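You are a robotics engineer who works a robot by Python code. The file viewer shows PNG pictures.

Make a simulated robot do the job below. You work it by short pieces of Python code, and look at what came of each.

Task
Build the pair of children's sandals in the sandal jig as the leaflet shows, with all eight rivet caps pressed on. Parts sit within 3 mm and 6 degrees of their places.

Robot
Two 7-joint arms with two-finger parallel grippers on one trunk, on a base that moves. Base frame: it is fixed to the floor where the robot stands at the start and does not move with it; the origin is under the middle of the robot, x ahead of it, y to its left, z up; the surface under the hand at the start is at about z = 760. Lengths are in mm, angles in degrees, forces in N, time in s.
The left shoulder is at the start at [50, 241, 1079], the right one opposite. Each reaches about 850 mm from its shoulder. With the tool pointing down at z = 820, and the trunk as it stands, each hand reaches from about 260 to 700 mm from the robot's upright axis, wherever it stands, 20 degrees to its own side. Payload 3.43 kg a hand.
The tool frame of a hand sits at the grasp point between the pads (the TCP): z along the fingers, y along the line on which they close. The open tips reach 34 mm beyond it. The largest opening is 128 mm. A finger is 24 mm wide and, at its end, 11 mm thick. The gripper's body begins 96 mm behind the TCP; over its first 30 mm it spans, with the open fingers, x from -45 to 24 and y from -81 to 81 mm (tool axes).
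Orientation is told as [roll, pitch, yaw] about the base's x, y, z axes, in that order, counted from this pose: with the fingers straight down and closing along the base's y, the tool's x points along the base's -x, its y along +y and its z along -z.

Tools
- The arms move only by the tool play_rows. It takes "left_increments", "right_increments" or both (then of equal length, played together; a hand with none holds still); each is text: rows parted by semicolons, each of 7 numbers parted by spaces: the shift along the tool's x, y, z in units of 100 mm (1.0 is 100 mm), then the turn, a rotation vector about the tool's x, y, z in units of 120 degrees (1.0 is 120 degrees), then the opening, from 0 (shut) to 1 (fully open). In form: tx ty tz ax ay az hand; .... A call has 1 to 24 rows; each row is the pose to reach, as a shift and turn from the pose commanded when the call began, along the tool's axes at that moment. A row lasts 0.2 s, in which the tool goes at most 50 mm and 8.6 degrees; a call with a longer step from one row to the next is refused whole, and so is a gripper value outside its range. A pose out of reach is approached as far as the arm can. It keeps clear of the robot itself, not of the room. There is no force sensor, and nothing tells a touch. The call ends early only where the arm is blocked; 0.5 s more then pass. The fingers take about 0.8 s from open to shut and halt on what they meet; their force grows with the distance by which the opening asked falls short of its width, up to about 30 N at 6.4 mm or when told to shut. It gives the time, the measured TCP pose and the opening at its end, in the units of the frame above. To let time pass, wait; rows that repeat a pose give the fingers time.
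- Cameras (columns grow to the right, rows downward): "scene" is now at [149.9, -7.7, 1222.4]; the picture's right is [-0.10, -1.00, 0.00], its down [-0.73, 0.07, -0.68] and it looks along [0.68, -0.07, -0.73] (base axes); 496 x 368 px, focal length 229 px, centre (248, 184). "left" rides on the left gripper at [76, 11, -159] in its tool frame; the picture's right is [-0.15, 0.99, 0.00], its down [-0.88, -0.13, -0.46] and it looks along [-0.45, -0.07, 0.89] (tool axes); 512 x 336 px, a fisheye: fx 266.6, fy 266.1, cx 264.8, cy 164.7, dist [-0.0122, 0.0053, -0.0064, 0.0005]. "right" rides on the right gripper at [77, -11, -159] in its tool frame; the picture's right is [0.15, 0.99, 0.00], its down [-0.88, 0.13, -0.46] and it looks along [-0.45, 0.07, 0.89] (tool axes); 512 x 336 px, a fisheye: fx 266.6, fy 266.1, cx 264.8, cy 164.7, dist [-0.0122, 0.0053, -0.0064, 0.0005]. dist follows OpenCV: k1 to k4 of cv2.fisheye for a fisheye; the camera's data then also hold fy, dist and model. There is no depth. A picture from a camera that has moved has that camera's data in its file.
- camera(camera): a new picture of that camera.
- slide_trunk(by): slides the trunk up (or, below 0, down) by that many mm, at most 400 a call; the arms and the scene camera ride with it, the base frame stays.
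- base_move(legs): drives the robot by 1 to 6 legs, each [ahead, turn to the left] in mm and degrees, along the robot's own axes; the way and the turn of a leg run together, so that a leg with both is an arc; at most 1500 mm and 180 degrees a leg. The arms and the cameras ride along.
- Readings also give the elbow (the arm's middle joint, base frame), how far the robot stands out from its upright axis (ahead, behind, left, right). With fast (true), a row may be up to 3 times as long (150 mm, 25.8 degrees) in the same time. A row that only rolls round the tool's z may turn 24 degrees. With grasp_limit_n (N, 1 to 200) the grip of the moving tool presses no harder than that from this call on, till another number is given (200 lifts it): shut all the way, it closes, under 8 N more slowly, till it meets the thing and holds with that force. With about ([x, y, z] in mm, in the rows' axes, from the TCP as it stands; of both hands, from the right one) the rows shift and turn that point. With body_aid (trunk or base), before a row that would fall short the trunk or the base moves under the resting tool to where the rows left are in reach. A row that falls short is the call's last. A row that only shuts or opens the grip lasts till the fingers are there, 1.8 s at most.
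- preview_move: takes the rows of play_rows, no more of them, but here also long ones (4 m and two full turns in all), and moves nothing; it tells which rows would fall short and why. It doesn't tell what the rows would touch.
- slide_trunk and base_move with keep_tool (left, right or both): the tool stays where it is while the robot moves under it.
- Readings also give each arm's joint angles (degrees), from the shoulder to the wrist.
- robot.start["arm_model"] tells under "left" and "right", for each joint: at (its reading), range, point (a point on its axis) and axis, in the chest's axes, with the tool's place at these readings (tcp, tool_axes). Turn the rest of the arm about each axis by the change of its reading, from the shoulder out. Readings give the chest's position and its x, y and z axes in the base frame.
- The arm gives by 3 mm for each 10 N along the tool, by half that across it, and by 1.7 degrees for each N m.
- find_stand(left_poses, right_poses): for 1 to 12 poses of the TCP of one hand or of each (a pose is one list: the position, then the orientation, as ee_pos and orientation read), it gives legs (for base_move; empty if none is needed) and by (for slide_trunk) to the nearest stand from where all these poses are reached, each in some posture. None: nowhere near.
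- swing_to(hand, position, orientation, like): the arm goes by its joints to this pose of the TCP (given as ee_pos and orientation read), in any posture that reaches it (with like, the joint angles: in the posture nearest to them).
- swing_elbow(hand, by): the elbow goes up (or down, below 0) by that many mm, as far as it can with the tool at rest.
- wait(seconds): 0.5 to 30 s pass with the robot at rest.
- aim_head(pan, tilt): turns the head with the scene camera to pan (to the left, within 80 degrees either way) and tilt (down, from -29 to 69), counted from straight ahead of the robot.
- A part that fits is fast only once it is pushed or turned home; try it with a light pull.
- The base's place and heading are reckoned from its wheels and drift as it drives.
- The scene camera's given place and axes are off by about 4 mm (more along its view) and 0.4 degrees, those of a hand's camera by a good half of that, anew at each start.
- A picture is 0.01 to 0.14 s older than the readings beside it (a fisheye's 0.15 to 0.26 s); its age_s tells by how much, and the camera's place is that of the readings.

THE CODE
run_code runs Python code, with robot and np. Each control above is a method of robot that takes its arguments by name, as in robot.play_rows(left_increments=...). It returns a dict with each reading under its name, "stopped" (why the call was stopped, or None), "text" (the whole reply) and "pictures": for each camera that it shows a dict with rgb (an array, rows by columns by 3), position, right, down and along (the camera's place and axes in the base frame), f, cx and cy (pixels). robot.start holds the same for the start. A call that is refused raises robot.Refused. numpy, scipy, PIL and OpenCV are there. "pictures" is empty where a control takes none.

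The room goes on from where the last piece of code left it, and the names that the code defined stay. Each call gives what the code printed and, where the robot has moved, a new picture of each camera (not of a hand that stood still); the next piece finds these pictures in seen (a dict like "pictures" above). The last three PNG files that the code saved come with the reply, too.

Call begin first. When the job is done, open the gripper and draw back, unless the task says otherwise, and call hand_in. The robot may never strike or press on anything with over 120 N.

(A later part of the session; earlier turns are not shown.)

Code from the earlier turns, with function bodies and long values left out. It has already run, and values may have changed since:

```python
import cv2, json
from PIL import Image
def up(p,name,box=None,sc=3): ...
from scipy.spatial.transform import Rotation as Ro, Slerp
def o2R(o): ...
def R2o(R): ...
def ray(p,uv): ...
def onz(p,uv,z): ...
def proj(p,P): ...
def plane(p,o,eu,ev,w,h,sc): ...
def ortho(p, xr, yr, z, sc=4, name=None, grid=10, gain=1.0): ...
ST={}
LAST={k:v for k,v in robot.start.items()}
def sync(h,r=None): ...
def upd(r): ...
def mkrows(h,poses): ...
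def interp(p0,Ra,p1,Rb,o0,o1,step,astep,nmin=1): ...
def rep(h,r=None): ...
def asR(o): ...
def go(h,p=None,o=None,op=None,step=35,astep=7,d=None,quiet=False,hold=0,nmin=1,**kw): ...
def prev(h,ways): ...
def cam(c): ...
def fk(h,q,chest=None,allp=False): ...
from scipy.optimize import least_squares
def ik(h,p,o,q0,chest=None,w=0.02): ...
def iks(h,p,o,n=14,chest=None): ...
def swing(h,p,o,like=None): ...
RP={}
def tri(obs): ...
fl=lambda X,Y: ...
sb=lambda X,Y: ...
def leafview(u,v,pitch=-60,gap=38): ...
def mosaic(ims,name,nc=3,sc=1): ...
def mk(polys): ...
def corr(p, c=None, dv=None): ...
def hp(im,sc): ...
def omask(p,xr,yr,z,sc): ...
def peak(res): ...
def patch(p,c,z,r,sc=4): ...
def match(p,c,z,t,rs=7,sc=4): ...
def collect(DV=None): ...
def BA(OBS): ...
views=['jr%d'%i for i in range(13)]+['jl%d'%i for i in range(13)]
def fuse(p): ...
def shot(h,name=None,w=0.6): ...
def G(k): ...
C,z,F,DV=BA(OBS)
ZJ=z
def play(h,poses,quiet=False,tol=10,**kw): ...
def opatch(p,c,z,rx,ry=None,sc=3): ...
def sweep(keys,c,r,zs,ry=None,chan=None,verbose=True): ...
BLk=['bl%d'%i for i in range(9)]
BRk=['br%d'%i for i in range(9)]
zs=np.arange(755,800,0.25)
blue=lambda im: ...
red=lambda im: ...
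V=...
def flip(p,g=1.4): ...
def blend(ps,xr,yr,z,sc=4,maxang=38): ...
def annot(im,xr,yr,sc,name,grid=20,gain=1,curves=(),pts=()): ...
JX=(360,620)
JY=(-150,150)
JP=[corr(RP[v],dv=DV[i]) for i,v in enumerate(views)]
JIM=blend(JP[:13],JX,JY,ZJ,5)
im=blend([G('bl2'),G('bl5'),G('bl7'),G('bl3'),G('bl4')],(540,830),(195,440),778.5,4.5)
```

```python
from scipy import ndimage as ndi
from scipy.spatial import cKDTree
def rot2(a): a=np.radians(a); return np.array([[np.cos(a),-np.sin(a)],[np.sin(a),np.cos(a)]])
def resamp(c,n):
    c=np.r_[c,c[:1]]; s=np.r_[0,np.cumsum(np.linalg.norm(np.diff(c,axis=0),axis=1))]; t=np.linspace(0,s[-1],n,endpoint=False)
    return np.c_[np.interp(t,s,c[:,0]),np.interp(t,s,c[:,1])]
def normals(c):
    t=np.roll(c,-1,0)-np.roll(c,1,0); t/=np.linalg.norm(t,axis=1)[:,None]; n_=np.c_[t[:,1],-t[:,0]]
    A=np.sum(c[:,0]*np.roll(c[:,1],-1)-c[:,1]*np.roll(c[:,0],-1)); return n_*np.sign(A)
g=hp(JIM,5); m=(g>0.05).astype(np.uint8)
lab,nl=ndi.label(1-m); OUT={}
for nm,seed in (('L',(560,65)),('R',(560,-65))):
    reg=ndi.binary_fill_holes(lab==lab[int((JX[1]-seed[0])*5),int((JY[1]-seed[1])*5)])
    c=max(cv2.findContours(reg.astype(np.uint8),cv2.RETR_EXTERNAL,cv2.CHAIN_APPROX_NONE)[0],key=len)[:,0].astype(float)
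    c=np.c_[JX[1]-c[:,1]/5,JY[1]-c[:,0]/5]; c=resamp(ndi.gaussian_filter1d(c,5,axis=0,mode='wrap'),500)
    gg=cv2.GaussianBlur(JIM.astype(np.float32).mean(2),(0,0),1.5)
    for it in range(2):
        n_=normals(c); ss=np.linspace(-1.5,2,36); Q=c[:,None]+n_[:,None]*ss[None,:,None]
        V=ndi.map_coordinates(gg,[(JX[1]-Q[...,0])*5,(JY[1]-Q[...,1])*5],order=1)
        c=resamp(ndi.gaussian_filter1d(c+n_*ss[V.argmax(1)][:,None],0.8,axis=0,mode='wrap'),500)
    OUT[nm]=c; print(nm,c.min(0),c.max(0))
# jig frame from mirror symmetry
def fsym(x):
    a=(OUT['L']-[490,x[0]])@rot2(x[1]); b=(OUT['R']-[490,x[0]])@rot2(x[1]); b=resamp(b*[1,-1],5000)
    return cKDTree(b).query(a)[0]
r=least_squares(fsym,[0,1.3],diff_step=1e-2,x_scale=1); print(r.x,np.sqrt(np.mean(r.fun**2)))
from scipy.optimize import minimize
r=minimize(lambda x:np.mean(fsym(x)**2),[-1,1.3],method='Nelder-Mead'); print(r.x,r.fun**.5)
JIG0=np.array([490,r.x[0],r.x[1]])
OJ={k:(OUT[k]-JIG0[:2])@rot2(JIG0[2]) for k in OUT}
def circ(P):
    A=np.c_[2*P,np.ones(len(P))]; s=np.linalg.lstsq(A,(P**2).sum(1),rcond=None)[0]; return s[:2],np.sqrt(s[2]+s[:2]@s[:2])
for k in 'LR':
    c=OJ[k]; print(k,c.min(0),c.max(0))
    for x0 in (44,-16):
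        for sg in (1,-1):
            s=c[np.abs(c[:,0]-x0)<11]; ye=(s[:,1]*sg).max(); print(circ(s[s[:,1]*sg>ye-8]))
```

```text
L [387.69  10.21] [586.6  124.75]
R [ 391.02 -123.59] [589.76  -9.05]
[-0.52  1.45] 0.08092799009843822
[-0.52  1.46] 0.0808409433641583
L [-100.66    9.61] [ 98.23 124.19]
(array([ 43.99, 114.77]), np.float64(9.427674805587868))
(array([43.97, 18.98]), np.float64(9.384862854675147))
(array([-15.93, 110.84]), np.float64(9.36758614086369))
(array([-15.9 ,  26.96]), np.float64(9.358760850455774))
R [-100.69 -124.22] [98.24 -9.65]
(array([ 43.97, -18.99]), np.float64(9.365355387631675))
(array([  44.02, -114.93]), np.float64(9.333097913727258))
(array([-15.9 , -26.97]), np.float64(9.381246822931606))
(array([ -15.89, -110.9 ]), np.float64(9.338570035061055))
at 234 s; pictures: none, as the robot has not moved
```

```python
SY={'L':1,'R':-1}
SO={k:resamp(OJ[k]/0.9985-[0,69*SY[k]],260) for k in 'LR'}
POST={k:np.array([[44,46*SY[k]],[44,-50*SY[k]],[-16,42*SY[k]],[-16,-42*SY[k]]],float) for k in 'LR'}
def circle(c,r,n=40): t=np.linspace(0,2*np.pi,n,endpoint=False); return np.array(c)+r*np.c_[np.cos(t),np.sin(t)]
def stadium(c,L,W,n=80):
    t=np.linspace(-np.pi/2,np.pi/2,20); a=np.c_[L/2-W/2+W/2*np.cos(t),W/2*np.sin(t)]
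    return resamp(np.r_[a,-a],n)+np.array(c)
def T_(x):
    # x: X,Y,Z,yaw,roll,pitch -> R,t
    x=np.r_[x,np.zeros(6-len(x))]
    return Ro.from_euler('xyz',[x[4],x[5],x[3]],degrees=True).as_matrix(),np.array(x[:3],float)
def X_(R,t):
    e=Ro.from_matrix(R).as_euler('xyz',degrees=True); return np.r_[t,e[2],e[0],e[1]]
def place(x,P,z=0):
    R,t=T_(x); P=np.atleast_2d(P)
    if P.shape[1]==2: P=np.c_[P,np.full(len(P),z)]
    return P@R.T+t
def curve(c,sign=1,off=0,zt=0,zb=0,ch='red',tag=0):
    n_=normals(c)*sign; return dict(P=c+n_*off,N=n_,zt=zt,zb=zb,ch=ch,tag=tag)
CH={'red':lambda im:(im[...,0]-im[...,1])/(im.sum(2)+30)*300,
    'blue':lambda im:(im[...,2]-im[...,0])/(im.sum(2)+30)*300,
    'rb':lambda im:(im[...,0]-im[...,2])/(im.sum(2)+30)*300,
    'lum':lambda im:np.log(im.mean(2)+10)*50,'dark':lambda im:-np.log(im.mean(2)+10)*50,
    'ng':lambda im:(im[...,0]+im[...,2]-2*im[...,1])/(im.sum(2)+30)*150}
def fmask(p,margin=3):
    # picture mask of the fingers at their present opening, and the gripper body
    m=np.ones((336,512),np.uint8)*255
    if 'hand' not in p: return np.ones(p['rgb'].shape[:2],np.uint8)*255
    R=o2R(p['eo']); e=p['ee']; w=p['open']/2
    for sg in (1,-1):
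        P=[]
        for z,t in ((34,11),(20,13),(0,17),(-10,21),(-50,24),(-96,26)):
            for x in (-12.5,12.5):
                for y in (w,w+t): P.append([x,sg*y,z])
        q=proj(p,np.array(P)@R.T+e); cv2.fillConvexPoly(m,cv2.convexHull(q.astype(np.int32)),0)
    body={'right':[(0,200),(75,198),(140,215),(260,230),(380,240),(511,240),(511,335),(0,335)],'left':[(0,236),(160,234),(270,226),(393,209),(511,195),(511,335),(0,335)]}[p['hand']]
    cv2.fillPoly(m,[np.array(body,np.int32)],0)
    return cv2.erode(m,np.ones((2*margin+1,)*2,np.uint8),borderValue=0)
def edges(p,x,model,rng_,thr=1.0,maxang=60):
    R,t=T_(x); im=p['rgb'].astype(np.float32); mk_=fmask(p); out=[]
    for cv_ in model:
        ch=cv2.GaussianBlur(CH[cv_['ch']](im).astype(np.float32),(0,0),0.6)
        N=np.c_[cv_['N'],np.zeros(len(cv_['N']))]; P=np.c_[cv_['P'],np.broadcast_to(cv_['zt'],len(N))].astype(float)
        V=p['position']-(P@R.T+t); facing=np.sum((N@R.T)*V,1)>0
        keep=np.degrees(np.arccos(V[:,2]/np.linalg.norm(V,axis=1)))<maxang
        if cv_['zb'] is None: keep&=~facing
        else: P[facing,2]=np.broadcast_to(cv_['zb'],len(N))[facing]
        ss=np.arange(-rng_,rng_+.01,0.2); Q=(P[:,None]+N[:,None]*ss[None,:,None])@R.T+t
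        q=proj(p,Q.reshape(-1,3)).reshape(len(P),len(ss),2)
        Vv=ndi.map_coordinates(ch,[q[...,1],q[...,0]],order=3,mode='nearest'); ok=ndi.map_coordinates(mk_,[q[...,1],q[...,0]],order=0).min(1)>0
        g=-np.gradient(Vv,0.2,axis=1); i=g.argmax(1); gm=g.max(1)
        keep&=ok&(i>0)&(i<len(ss)-1)&(gm>thr)
        for j in np.where(keep)[0]:
            a,b,c=g[j,i[j]-1:i[j]+2]; d=0.5*(a-c)/(a-2*b+c); s_=ss[i[j]]+0.2*d
            uv=proj(p,(P[j]+N[j]*s_)@R.T+t)[0]
            out.append((*P[j],*N[j],*ray(p,uv)[0],*p['position'],cv_['tag']))
    return np.array(out).reshape(-1,13)
def eres(E,x):
    R,t=T_(x); o=(E[:,9:12]-t)@R; d=E[:,6:9]@R; s_=(E[:,2]-o[:,2])/d[:,2]; Q=o+d*s_[:,None]
    return np.sum((Q-E[:,:3])*E[:,3:6],1)
def fit(ps,x0,model,sig=(50,50,0.01,50,0.01,0.01),rngs=(5,3,2,1.6),thr=1.0,offs=True,verbose=True,maxang=60):
    x0=np.r_[np.array(x0,float),np.zeros(6-len(x0))]; x=x0.copy(); sig=np.array(sig,float); nt=max(c['tag'] for c in model)+1; of=np.zeros(nt)
    for rg in rngs:
        E=np.concatenate([edges(p,x,model,rg,thr,maxang) for p in ps]); tg=E[:,12].astype(int)
        f=lambda v:np.r_[(eres(E,v[:6])-v[6:][tg])/0.35,(v[:6]-x0)/sig,v[6:]/(1.0 if offs else 0.005)]
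        r=least_squares(f,np.r_[x,of],loss='cauchy',f_scale=1.5); x=r.x[:6]; of=r.x[6:]
    e=r.fun[:len(E)]*0.35
    if verbose: print('pose',x,'offs',of,'n',len(E),'med|e| %.2f'%np.median(np.abs(e)),'in %.2f'%np.mean(np.abs(e)<0.7))
    fit.E=E; fit.e=e; fit.of=of
    return x
def overlay(p,items,name=None,sc=4,pad=25,gain=1.3,box=None):
    qs=[proj(p,P) for P in items]
    if box is None:
        A=np.concatenate(qs); lo=np.maximum(A.min(0)-pad,0).astype(int); hi=np.minimum(A.max(0)+pad,p['rgb'].shape[1::-1]).astype(int)
    else: lo=np.array(box[:2]); hi=np.array(box[2:])
    im=cv2.resize(np.ascontiguousarray(p['rgb'][lo[1]:hi[1],lo[0]:hi[0]]),None,fx=sc,fy=sc,interpolation=cv2.INTER_CUBIC)
    im=np.clip(im*float(gain),0,255).astype(np.uint8)
    cols=[(0,255,0),(255,0,0),(255,255,0),(255,0,255),(0,255,255),(255,255,255)]
    for i,q in enumerate(qs):
        for u in ((q-lo+0.5)*sc-0.5): cv2.circle(im,(int(round(u[0]*16)),int(round(u[1]*16))),14,cols[i%6],-1,cv2.LINE_AA,4)
    if name: Image.fromarray(im).save(name)
    return im
OM={k:[curve(SO[k],1,1.1,0,-4.5,'red')] for k in 'LR'}
for k in 'LR':
    xs=fit([G('bl2'),G('bl5'),G('bl7'),G('bl4')],[609,318,778.5,-88],OM[k],sig=(50,50,5,50,.01,.01))
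    if k=='R': xR=xs
for k in 'LR':
    xs=fit([G('bl3'),G('bl5'),G('bl7'),G('bl4')],[748,318,778.5,88],OM[k],sig=(50,50,5,50,.01,.01))
    if k=='L': xL=xs
for v in ('bl2','bl5','bl7'): fit([G(v)],xR,OM['R'])
def local(ps,x,xr,yr,z=0,sc=5):
    R,t=T_(x); acc=0;W=0
    for p in ps:
        a=(t+R@[xr[1],yr[1],z],-R[:,1],-R[:,0],yr[1]-yr[0],xr[1]-xr[0],sc)
        m=(plane(dict(p,rgb=fmask(p)),*a)>250)+1e-4 if len(ps)>1 else np.ones(1)[None]
        acc=acc+plane(p,*a)*m[...,None]; W=W+m
    return (acc/W[...,None]).astype(np.uint8)
ims=[annot(local([G(v)],xR,(-110,110),(-65,65),sc=4.5),(-110,110),(-65,65),4.5,None,10,1.5,[OM['R'][0]['P']],POST['R']) for v in ('bl2','bl5','bl7')]
mosaic(ims,'a.png')
```

```text
pose [612.62 319.22 780.39 -87.78   0.    -0.  ] offs [0.27] n 450 med|e| 0.59 in 0.61
pose [610.53 319.2  779.93 -87.64   0.    -0.  ] offs [0.2] n 854 med|e| 0.48 in 0.66
pose [748.28 317.93 779.64  87.93   0.    -0.  ] offs [0.26] n 590 med|e| 0.42 in 0.69
pose [750.79 317.62 779.89  87.85   0.    -0.  ] offs [0.12] n 410 med|e| 0.54 in 0.59
pose [610.3  319.66 779.93 -87.63   0.    -0.  ] offs [0.18] n 218 med|e| 0.24 in 0.91
pose [611.62 318.95 779.93 -87.64   0.    -0.  ] offs [0.19] n 245 med|e| 0.29 in 0.89
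pose [609.73 319.19 779.93 -87.73   0.    -0.  ] offs [0.03] n 256 med|e| 0.32 in 0.83
at 234 s; pictures: a.png
```

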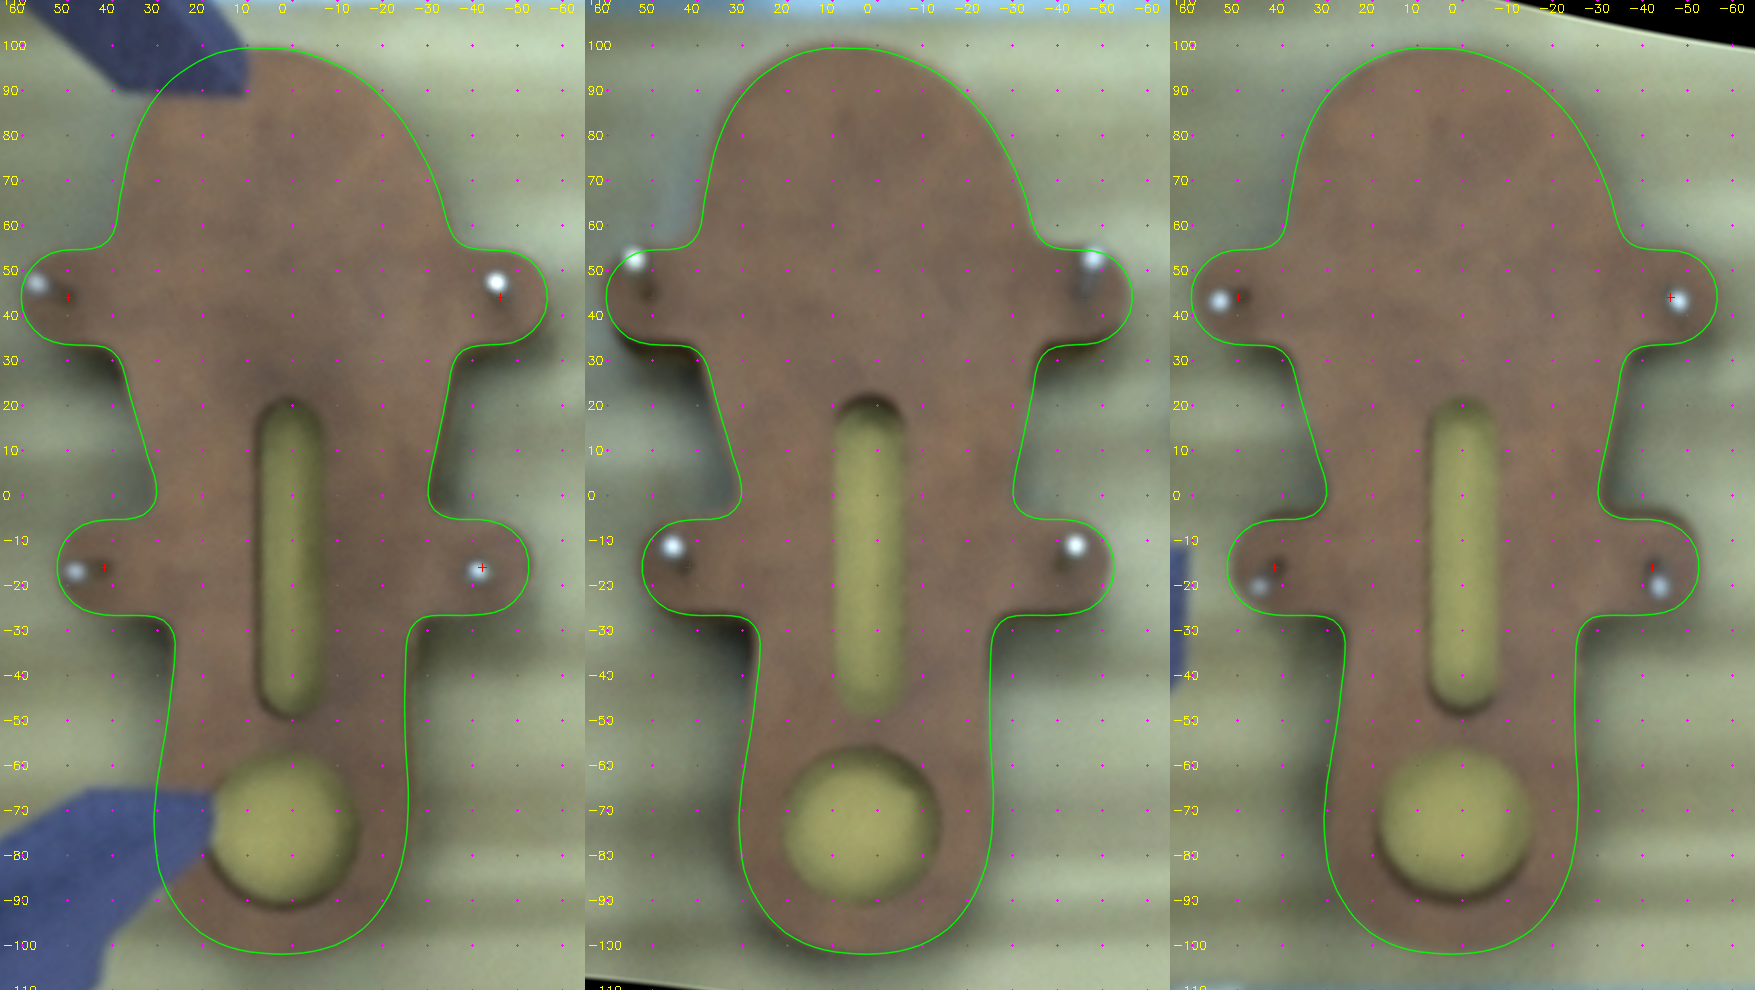

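```python
def tipP(p,ext=34):
    R=o2R(p['eo']); w=p['open']/2
    return np.array([[x,sg*y,ext] for sg in (1,-1) for x in (-12,12) for y in (w,w+11)])@R.T+p['ee']
ims=[]
go('left',[480,120,900],[0,0,0],quiet=True); go('right',[480,-200,900],[0,0,0],quiet=True)
for h in ('left','right'):
    for op in (128,60,10):
        go(h,op=op,quiet=True); p=shot(h,'tip%s%d'%(h,op)); print(h,p['open'])
        ims.append(overlay(p,[tipP(p)],sc=3.5,box=(150,90,380,210)))
    go(h,op=128,quiet=True)
mosaic([ims[0],ims[3],ims[1],ims[4],ims[2],ims[5]],'a.png',nc=2)
go('left',[420,330,930],[0,0,-45],quiet=True)
V=[([470,-400,865],[0,-50,0]),([610,-430,865],[0,-55,0]),([700,-410,845],[0,-55,0])]
go('right',[450,-400,920],[0,-30,0],quiet=True)
for i,(pp,oo) in enumerate(V):
    go('right',pp,oo); shot('right','or%d'%i)
go('right',[600,-400,920],[0,-40,0],quiet=True); go('right',[420,-380,930],[0,0,0],quiet=True)
mosaic([flip(RP['or%d'%i],1.1)[:,60:450] for i in (0,1)],'b.png',nc=1,sc=3.3)
mosaic([flip(RP['or%d'%i],1.1)[:,60:450] for i in (2,)],'c.png',nc=1,sc=3.3)
```

```text
left 127.9
left 60.0
left 10.1
right 128.0
right 59.8
right 10.2
right pos [ 471.1 -399.3  861.5] ori [0.4, -50.0, -0.2] open 128.1 err [ 1.1  0.7 -3.5] J [92.8, 95.7, -107.5, 129.8, 39.6, -42.4, 56.9] elb [34.1, -552.5, 1075.9]
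right pos [ 611.  -428.4  862.9] ori [0.7, -55.1, -0.3] open 128.1 err [ 1.   1.6 -2.1] J [93.5, 74.8, -109.9, 100.0, 42.7, -28.9, 56.8] elb [150.1, -534.4, 1081.1]
right pos [ 701.4 -408.8  844.1] ori [0.7, -55.0, -0.4] open 128.1 err [ 1.4  1.2 -0.9] J [91.9, 56.4, -113.1, 78.0, 49.1, -22.5, 56.6] elb [234.6, -486.9, 1085.8]
at 260 s; pictures: scene, right, left, a.png, b.png, c.png
```

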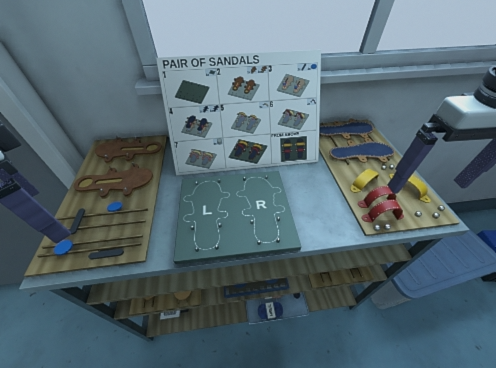

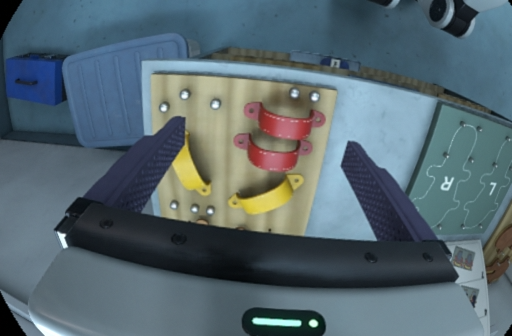

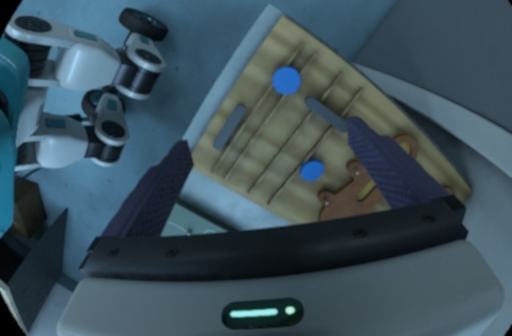

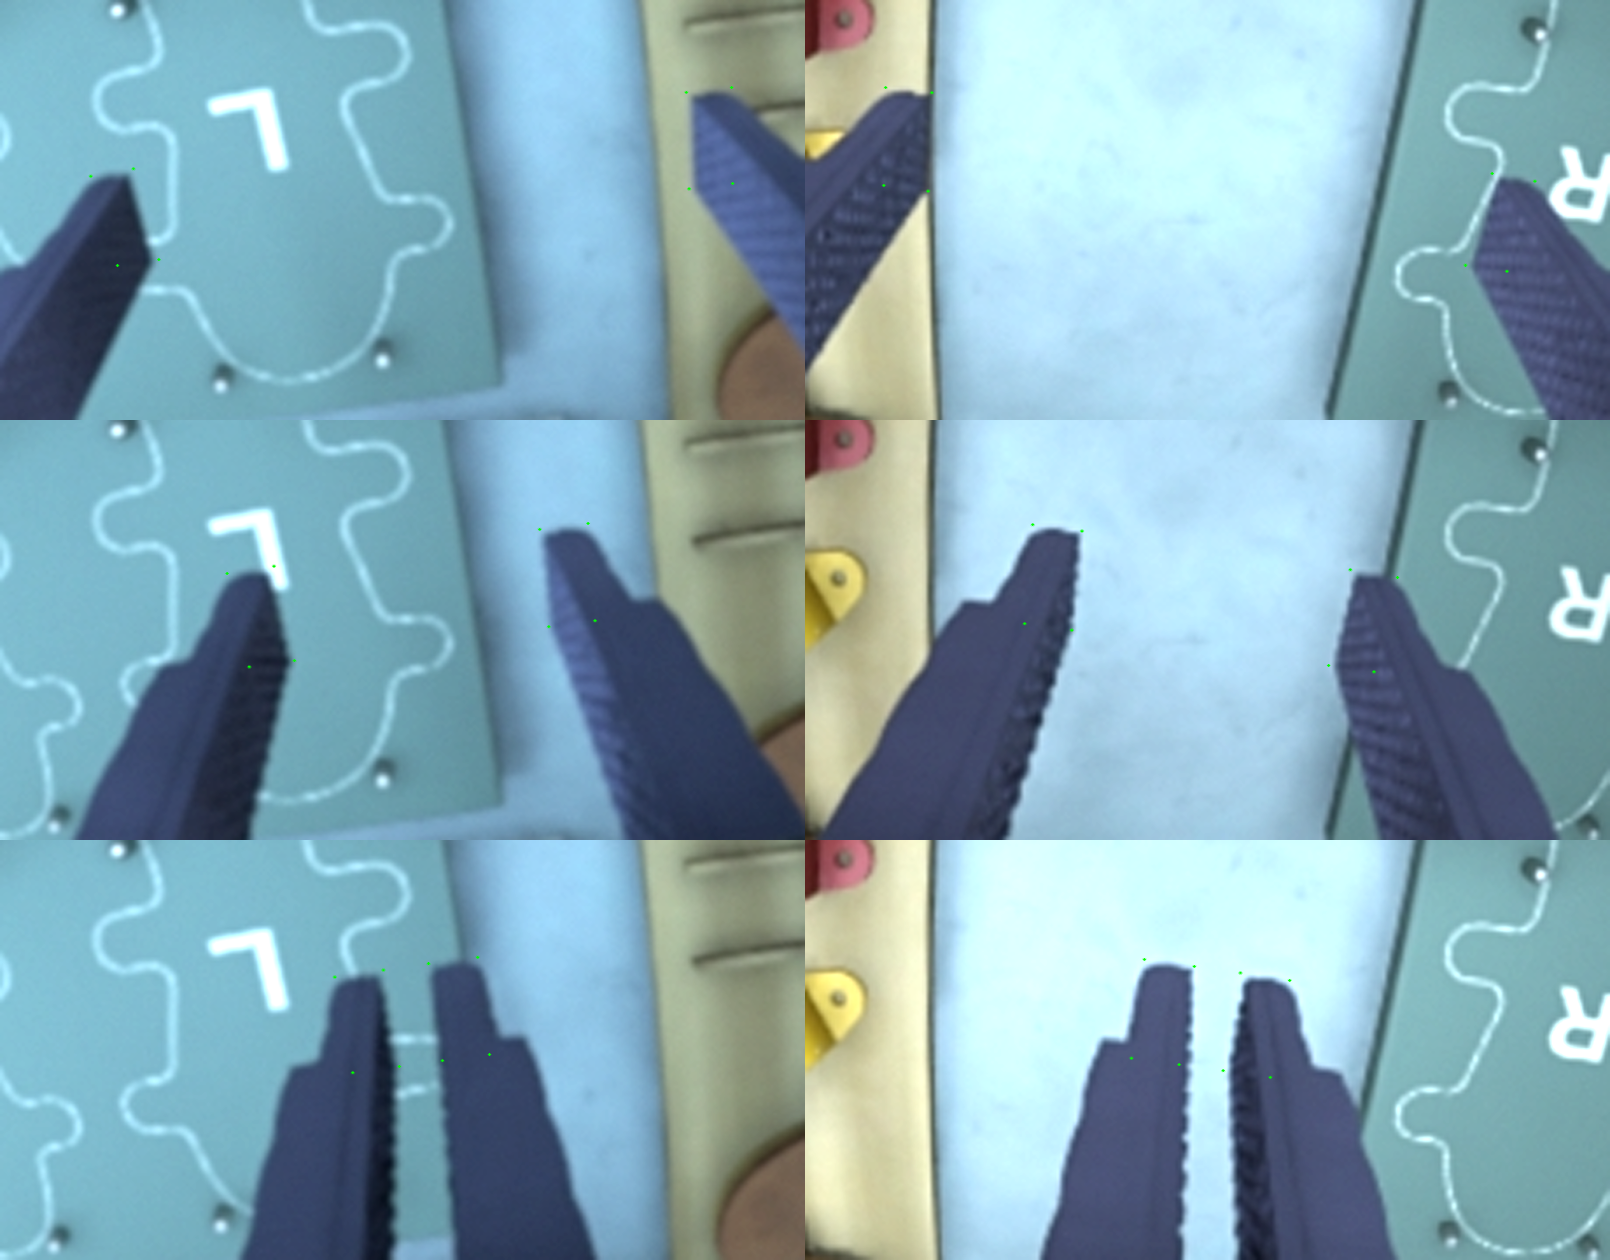

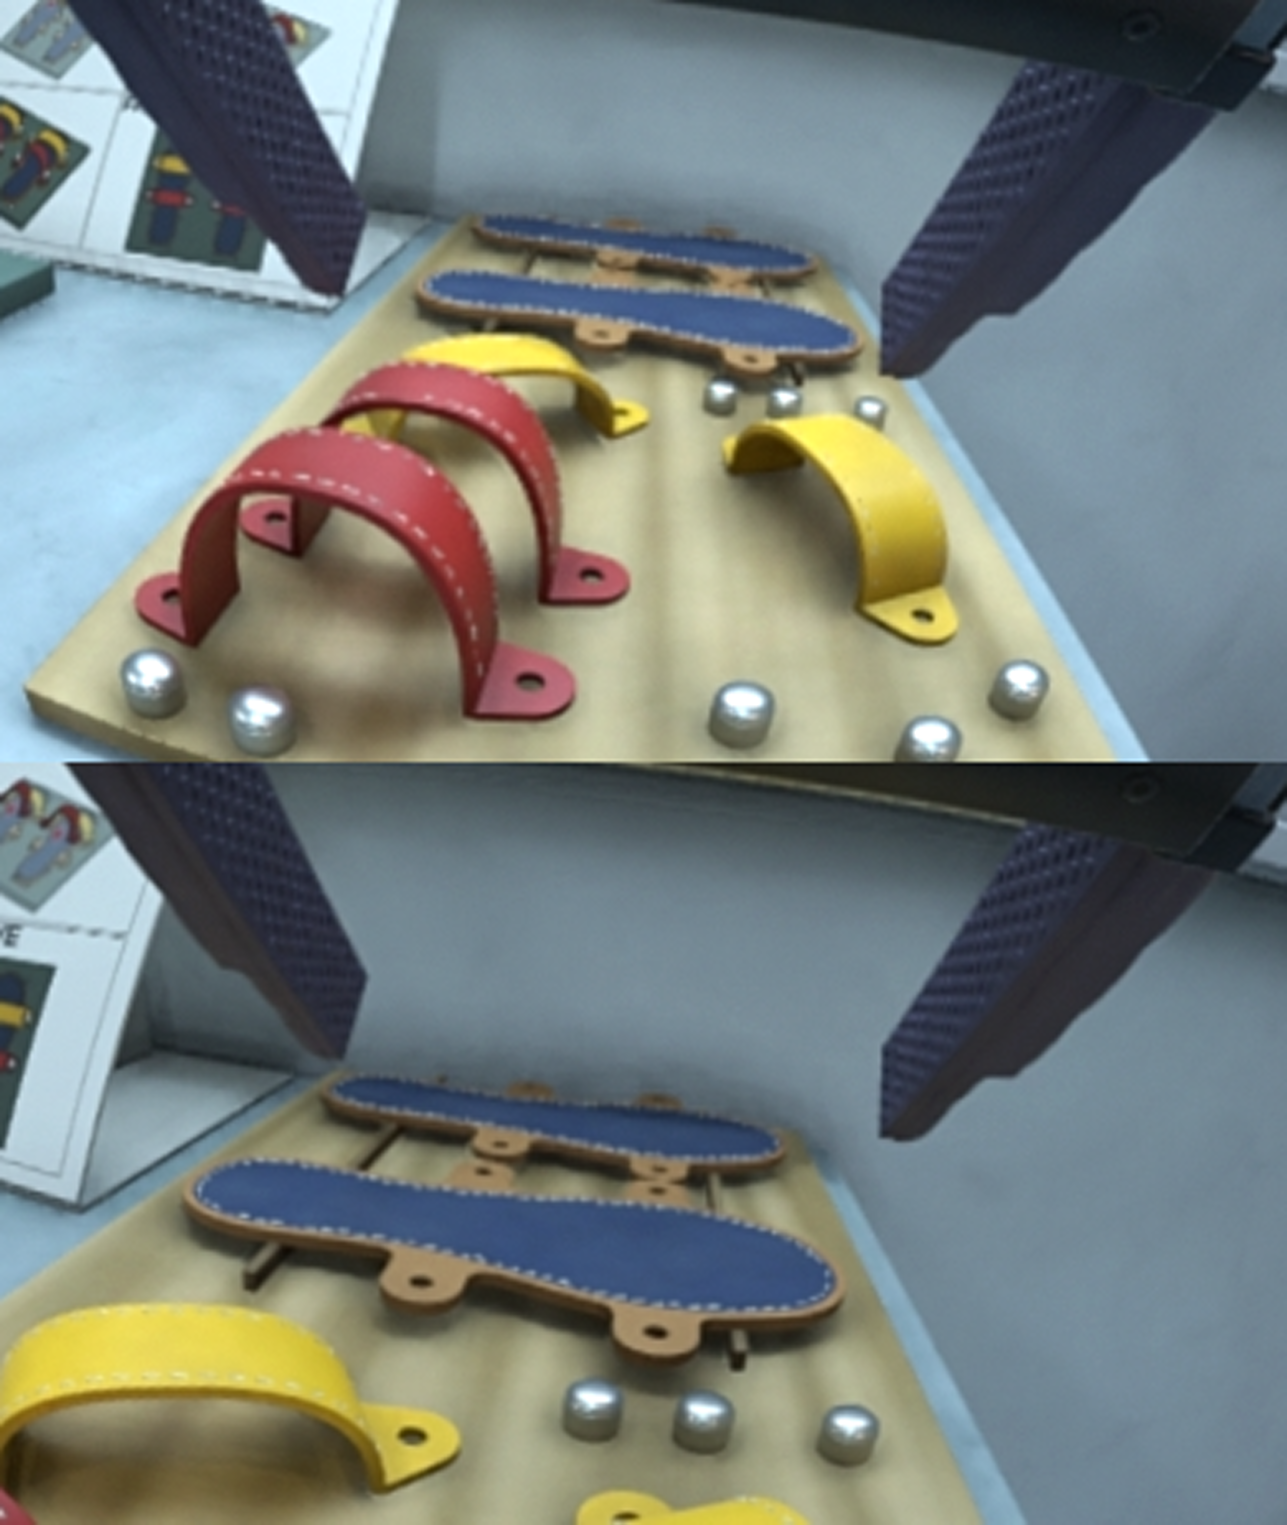

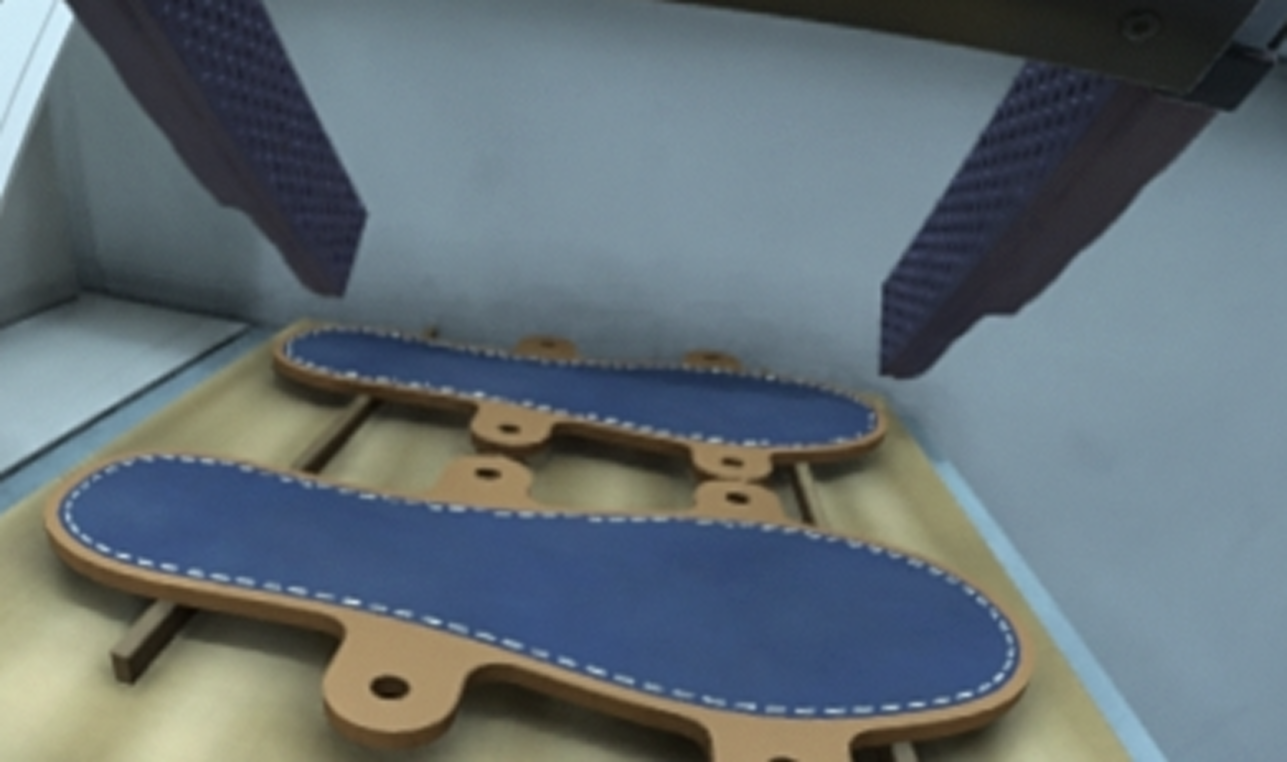

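```python
_fmask=fmask
def fmask(p,margin=3):
    m=_fmask(p,margin)
    for P in p.get('occl',[]):
        q=proj(p,P).astype(np.int32); cv2.fillPoly(m,[q],0); cv2.polylines(m,[q],True,0,7)
    return m
JM={k:[curve(OJ[k],1,0.9,0,0,'lum',0),curve(OJ[k],-1,0.9,0,0,'lum',0)] for k in 'LR'}
rect=resamp(np.array([[115,133.8],[115,-133.8],[-117.8,-133.8],[-117.8,133.8]]),200)
JIG=np.array([JIG0[0],JIG0[1],ZJ,JIG0[2],0,0])
for v in ('jr2','jr3','jl2','jl3'): fit([G(v)],JIG,JM['L']+JM['R'],rngs=(3,1.6,1.2))
# plate edges
Es=[]
for p in JP[:13]:
    E=edges(p,JIG,[curve(rect,1,0,0,None,'dark')],2.5,2.0); Es.append(np.c_[E[:,:5],eres(E,JIG)])
E=np.concatenate(Es)
for nx,ny in ((1,0),(-1,0),(0,1),(0,-1)):
    s=(E[:,3]*nx+E[:,4]*ny)>0.99
    if s.any(): print(nx,ny,s.sum(),np.median(E[s,5]),np.std(E[s,5]))
def inhand(p,x):
    R,t=T_(x); Rh=o2R(p['eo']); return Rh.T@R,Rh.T@(t-p['ee'])
def fromhand(e,Rh,g): return X_(Rh@g[0],Rh@g[1]+e)
def handfor(x,g):
    R,t=T_(x); Rh=R@g[0].T; return t-Rh@g[1],Rh
def bias(h):
    return None
gp=place(xR,[[14,0.9]])[0]
go('left',[gp[0],gp[1],860],[0,0,xR[3]],op=92)
p=shot('left','g1'); xR=fit([p],xR,OM['R'])
overlay(p,[place(xR,OM['R'][0]['P'])],'a.png');
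```

```text
pose [490.49  -0.24 777.81   1.35   0.01  -0.  ] offs [0.34] n 1578 med|e| 0.16 in 0.99
pose [490.18  -0.83 778.95   1.36  -0.     0.07] offs [0.25] n 1665 med|e| 0.16 in 0.99
pose [489.12  -0.1  778.33   1.49   0.    -0.  ] offs [0.63] n 1398 med|e| 0.12 in 1.00
pose [489.96  -0.29 778.57   1.45   0.01  -0.01] offs [0.54] n 1565 med|e| 0.17 in 1.00
1 0 314 0.20331436097627886 0.4249115634576886
-1 0 59 1.9217775162309039 0.41293425347702006
0 1 303 0.29851316318371346 0.5348873700881737
0 -1 382 0.39915548413988233 0.40682355975510154
left pos [611.3 305.3 858.9] ori [0.1, 0.1, -87.6] open 91.7 err [-0.71  0.05 -1.1 ] J [96.6, 31.6, -103.6, 52.3, 100.5, -85.5, -68.1] elb [321.0, 385.5, 1115.2]
pose [611.36 318.83 779.93 -87.72   0.    -0.  ] offs [0.17] n 221 med|e| 0.26 in 0.87
at 263 s; pictures: scene, left, a.png
```

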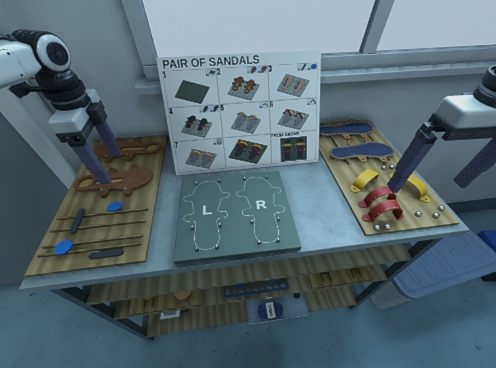

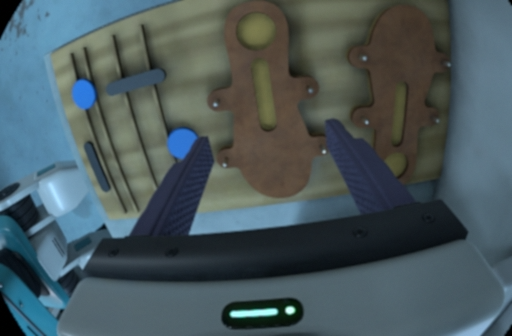

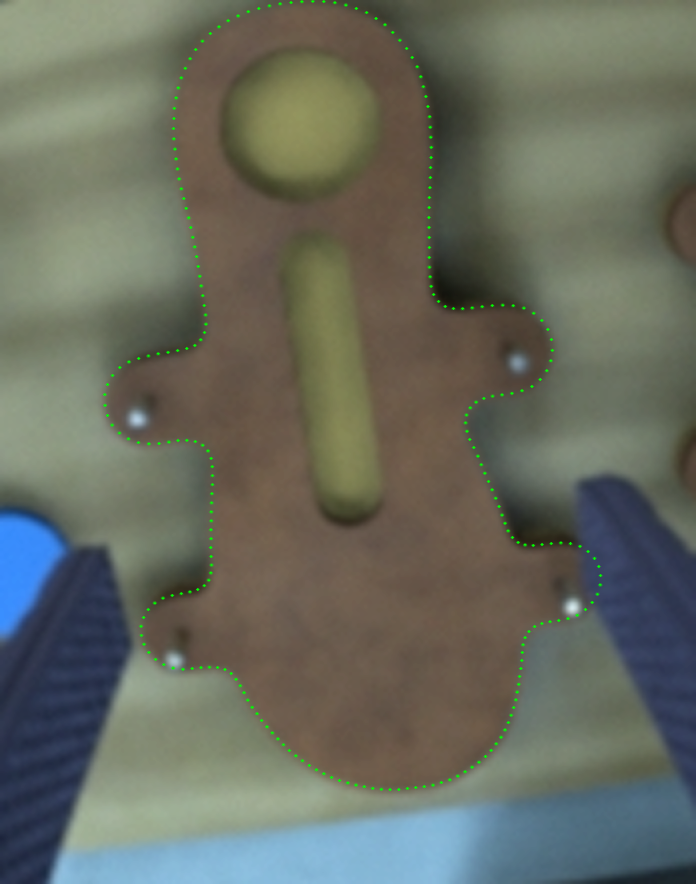

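```python
def fit(ps,x0,model,sig=(50,50,0.01,50,0.01,0.01),rngs=(5,3,2,1.6),thr=1.0,offs=True,verbose=True,maxang=60):
    x0=np.r_[np.array(x0,float),np.zeros(6-len(x0))]; x=x0.copy(); sig=np.array(sig,float); nt=max(c['tag'] for c in model)+1; of=np.zeros(nt)
    for rg in rngs:
        E=np.concatenate([edges(p,x,model,rg,thr,maxang) for p in ps]); tg=E[:,12].astype(int)
        rob=lambda e:np.sign(e)*1.5*np.sqrt(np.log1p((e/1.5)**2))
        f=lambda v:np.r_[rob((eres(E,v[:6])-v[6:][tg])/0.35)*0.5,(v[:6]-x0)/sig,v[6:]/(1.0 if offs else 0.005)]
        r=least_squares(f,np.r_[x,of],x_scale='jac'); x=r.x[:6]; of=r.x[6:]
    e=eres(E,x)-of[tg]
    if verbose: print('pose',x,'offs',of,'n',len(E),'med|e| %.2f'%np.median(np.abs(e)),'in %.2f'%np.mean(np.abs(e)<0.7))
    fit.E=E; fit.e=e; fit.of=of
    return x
rect=resamp(np.array([[115.2,134.1],[115.2,-134.1],[-119.2,-134.1],[-119.2,134.1]]),200)
JE=[curve(rect,1,0,0,None,'dark',1)]
xR[2]=779.7
gp=place(xR,[[14,0.9]])[0]
go('left',[gp[0],gp[1],825],[0,0,xR[3]],op=88,step=15)
p=shot('left'); xR=fit([p],xR,OM['R']); gp=place(xR,[[14,0.9]])[0]; print(gp,p['ee'])
go('left',d=[gp[0]-p['ee'][0],gp[1]-p['ee'][1],806-p['ee'][2]],step=8)
p=shot('left'); xR=fit([p],xR,OM['R'],sig=(50,50,3,50,.01,.01)); print(inhand(p,xR)[1],p['ee'])
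overlay(p,[place(xR,OM['R'][0]['P']),tipP(p)],'a.png');
```

```text
left pos [612.6 304.5 824.7] ori [0.0, 0.2, -87.6] open 88.1 err [-0.22 -0.38 -0.3 ] J [95.0, 30.7, -107.1, 51.5, 102.4, -81.5, -68.5] elb [324.5, 383.0, 1102.0]
pose [611.71 319.22 779.7  -87.7   -0.    -0.  ] offs [0.12] n 205 med|e| 0.21 in 0.90
[613.17 305.26 779.7 ] [612.66 304.08 824.57]
left pos [615.  305.9 805.5] ori [-0.1, 0.2, -87.7] open 88.1 err [ 1.68 -0.16 -0.93] J [92.8, 30.3, -106.8, 50.4, 101.7, -79.9, -68.9] elb [326.1, 378.5, 1090.4]
pose [611.65 319.06 779.18 -87.79  -0.    -0.  ] offs [0.41] n 170 med|e| 0.24 in 0.95
[13.87 -1.89 27.08] [614.1  305.19 806.22]
at 266 s; pictures: scene, left, a.png
```

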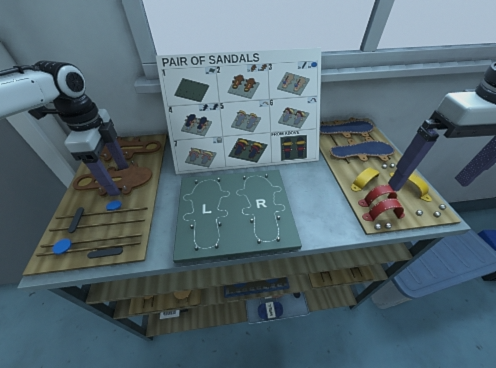

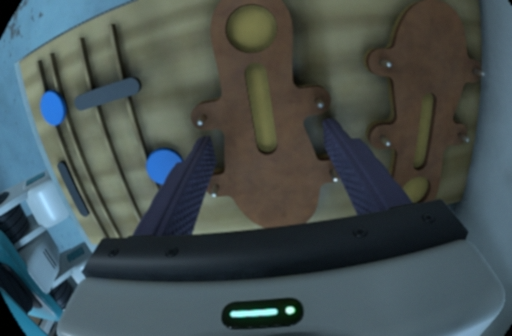

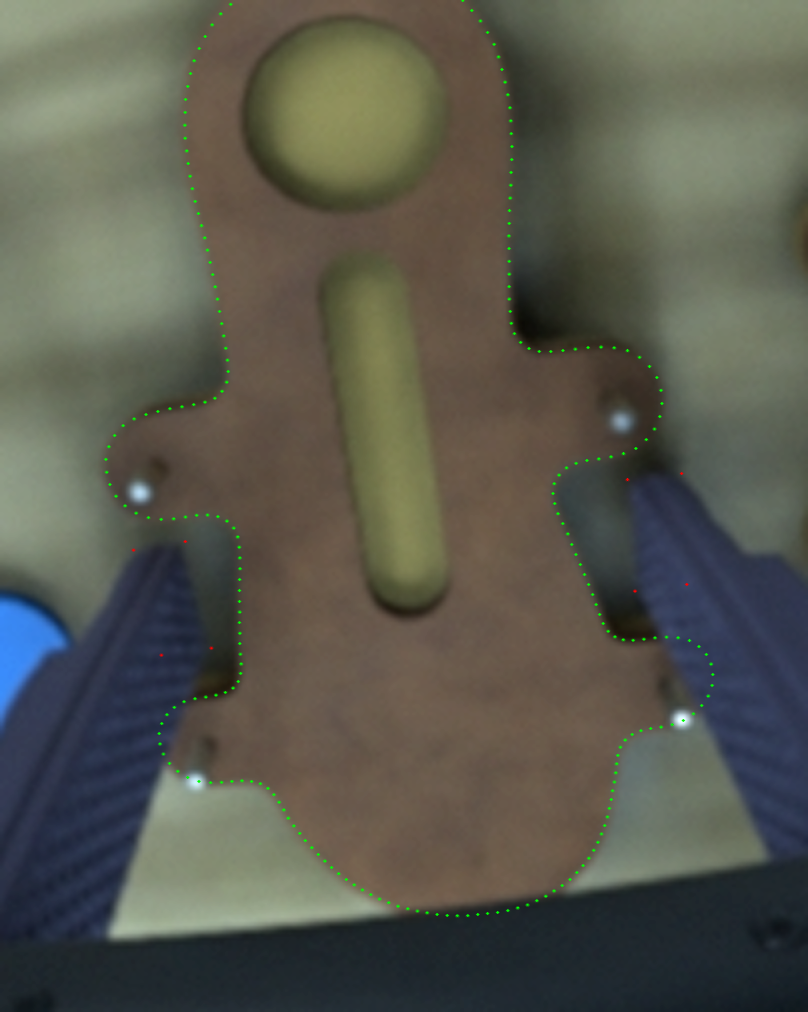

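```python
def grip(h,op=0,N=None,via=None):
    s=ST[h]; kw={} if N is None else dict(grasp_limit_n=N)
    if via is not None: play(h,[(s['p'],s['R'],via)]*2,quiet=True,**kw)
    r=play(h,[(s['p'],s['R'],op)]*2,quiet=True,**kw); upd(robot.wait(seconds=0.5)); print(h,'opening',LAST[h+'_opening']); return r
go('left',d=[-0.8,0,-0.5],quiet=True)
grip('left',0,20)
p=shot('left'); x=fit([p],xR,OM['R'],sig=(50,50,3,50,.01,.01)); print(inhand(p,x)[1]); g0=inhand(p,x)
go('left',d=[0,0,45],step=12)
p=shot('left','h1'); x=fit([p],fromhand(p['ee'],o2R(p['eo']),g0),OM['R'],sig=(50,50,3,50,3,3)); gR=inhand(p,x); print(gR[1],LAST['left_opening'])
overlay(p,[place(x,OM['R'][0]['P']),tipP(p)],'a.png');
```

```text
left opening 71.3
pose [610.95 318.28 778.09 -88.05  -0.    -0.  ] offs [0.73] n 118 med|e| 0.24 in 0.93
[13.11 -1.56 28.5 ]
left pos [613.  307.2 851.4] ori [-0.1, 0.2, -87.7] open 71.3 err [0.48 1.14 0.47] J [96.7, 31.4, -105.0, 52.1, 101.5, -84.7, -68.3] elb [322.0, 385.8, 1113.5]
pose [610.84 319.63 823.1  -87.5   -0.08  -0.09] offs [0.29] n 131 med|e| 0.22 in 0.95
[13.34 -0.68 28.03] 71.3
at 271 s; pictures: scene, left, a.png
```

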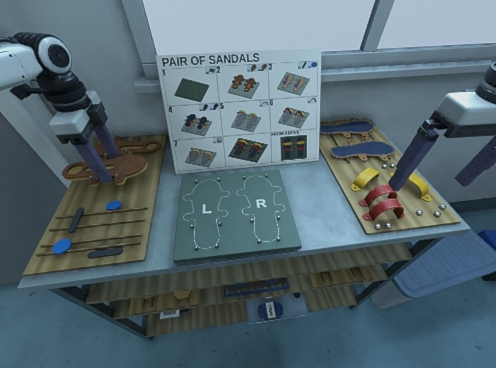

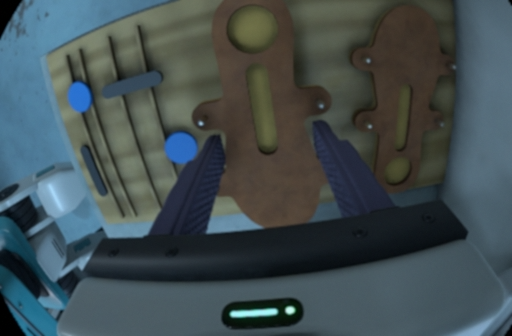

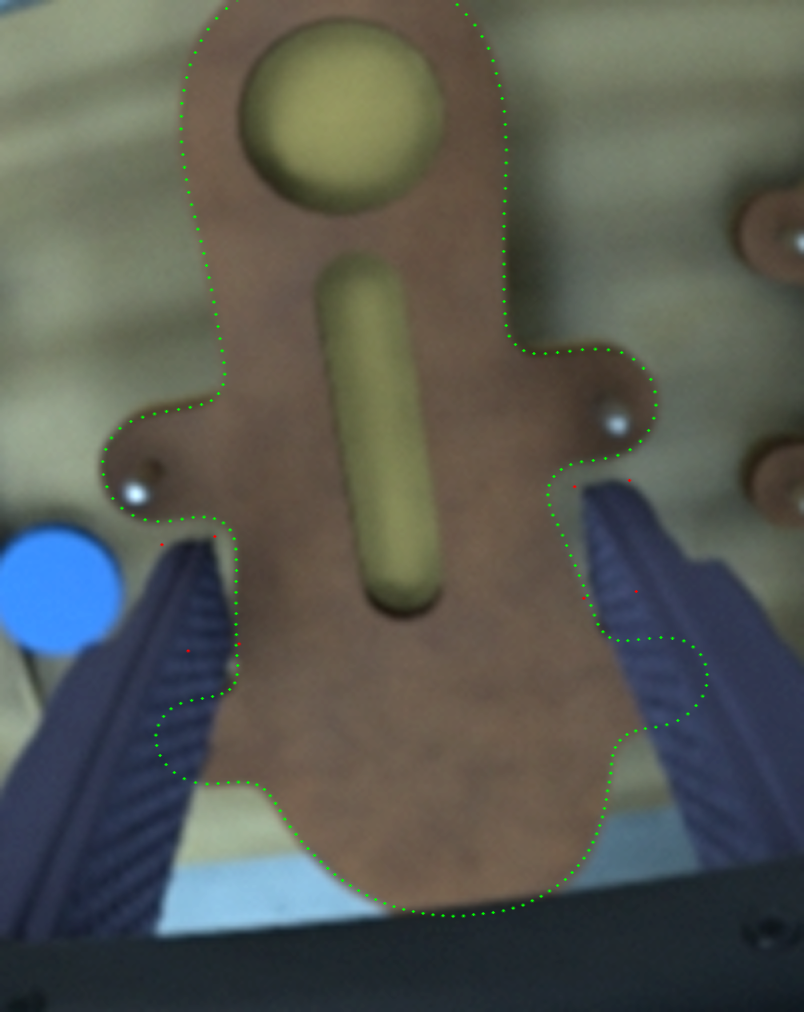

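```python
def comp(a,b):
    Ra,ta=T_(a); Rb,tb=T_(b); return X_(Ra@Rb,Ra@tb+ta)
def rel(a,b):
    Ra,ta=T_(a); Rb,tb=T_(b); return X_(Ra.T@Rb,Ra.T@(tb-ta))
def slot(k,z,J=None): return comp(JIG if J is None else J,[0,69*SY[k],z,0,0,0])
def level(R):
    return o2R([0,0,R2o(R)[2]])
go('left',[510,290,860],None,quiet=True)
tp,tR=handfor(slot('R',10+28),gR)
go('left',[tp[0],100,860],level(tR),quiet=True)
go('left',tp,level(tR))
def outsole_view(k,g,others):
    p=shot('left'); x=fit([p],fromhand(p['ee'],o2R(p['eo']),g),OM[k],sig=(5,5,0.5,5,.5,.5))
    q=dict(p,occl=[place(x,OM[k][0]['P']),place(x,OM[k][0]['P'],-10)]+others)
    J=fit([q],JIG,JM['L']+JM['R'],sig=(10,10,1,5,.01,.01),rngs=(4,2,1.2))
    print('sole in slot frame',rel(slot(k,10,J),x),'in hand',inhand(p,x)[1])
    overlay(p,[place(x,OM[k][0]['P']),place(J,OJ['L'][::3]),place(J,OJ['R'][::3])],'a.png',sc=3)
    return p,x,J
p,x,J=outsole_view('R',gR,[])
```

```text
left pos [505.  -70.3 845.2] ori [0.1, -0.1, 1.1] open 71.3 err [-0.22 -1.79  0.66] J [98.1, -6.7, -105.5, 59.0, 105.4, -80.4, 64.4] elb [351.4, 186.1, 1125.7]
pose [491.51 -71.11 816.34   1.02  -0.06  -0.6 ] offs [0.65] n 130 med|e| 0.18 in 0.95
pose [490.1   -0.64 779.45   1.42   0.     0.  ] offs [0.59] n 636 med|e| 0.13 in 1.00
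sole in slot frame [-0.34 -1.49 26.89 -0.4  -0.06 -0.6 ] in hand [13.29 -1.04 27.99]
at 277 s; pictures: scene, left, a.png
```

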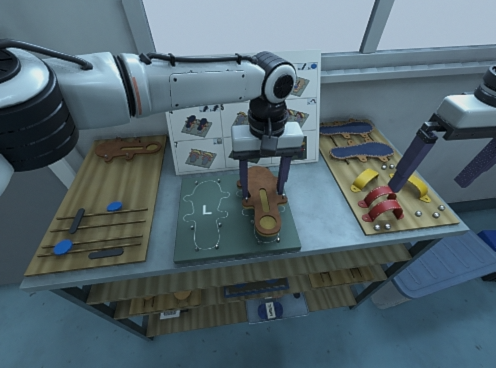

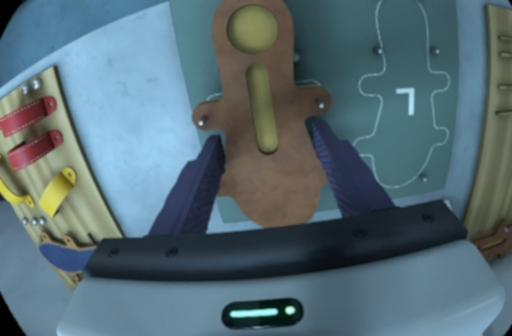

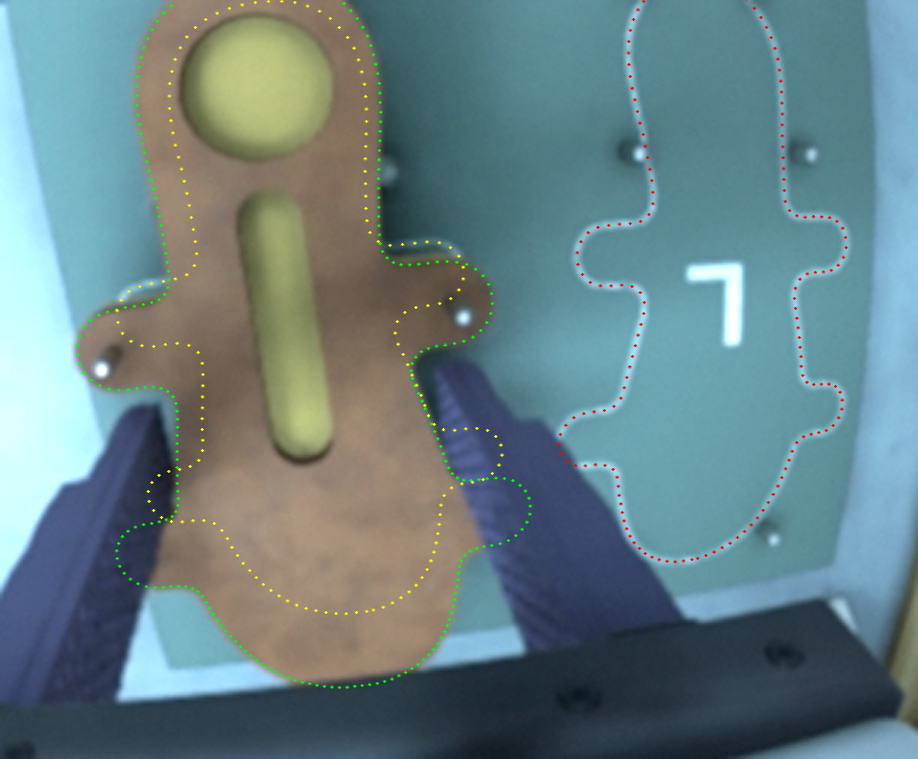

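```python
def nudge(h,x,xt,tilt=False,gain=1.0,step=6,quiet=True,dz=None,nmin=1):
    # shift the hand so that the held part goes from pose x to pose xt
    Ra,ta=T_(x); Rb,tb=T_(xt)
    D=Rb@Ra.T if tilt else Ro.from_euler('z',xt[3]-x[3],degrees=True).as_matrix()
    s=ST[h]; e=np.array(LAST[h+'_ee_pos'])
    d=(tb+D@(e-ta))-e
    if dz is not None: d[2]=dz
    return go(h,s['p']+d*[gain,gain,1],D@s['R'],step=step,quiet=quiet,nmin=nmin)
nudge('left',x,slot('R',10+12,J))
p,x,J=outsole_view('R',gR,[])
```

```text
pose [491.93 -68.45 801.9    1.59   0.08  -0.66] offs [0.71] n 134 med|e| 0.17 in 0.96
pose [489.12  -0.39 779.08   1.45   0.     0.  ] offs [0.55] n 643 med|e| 0.15 in 1.00
sole in slot frame [ 1.1   0.89 12.82  0.14  0.08 -0.66] in hand [13.33 -1.25 27.94]
at 279 s; pictures: scene, left, a.png
```

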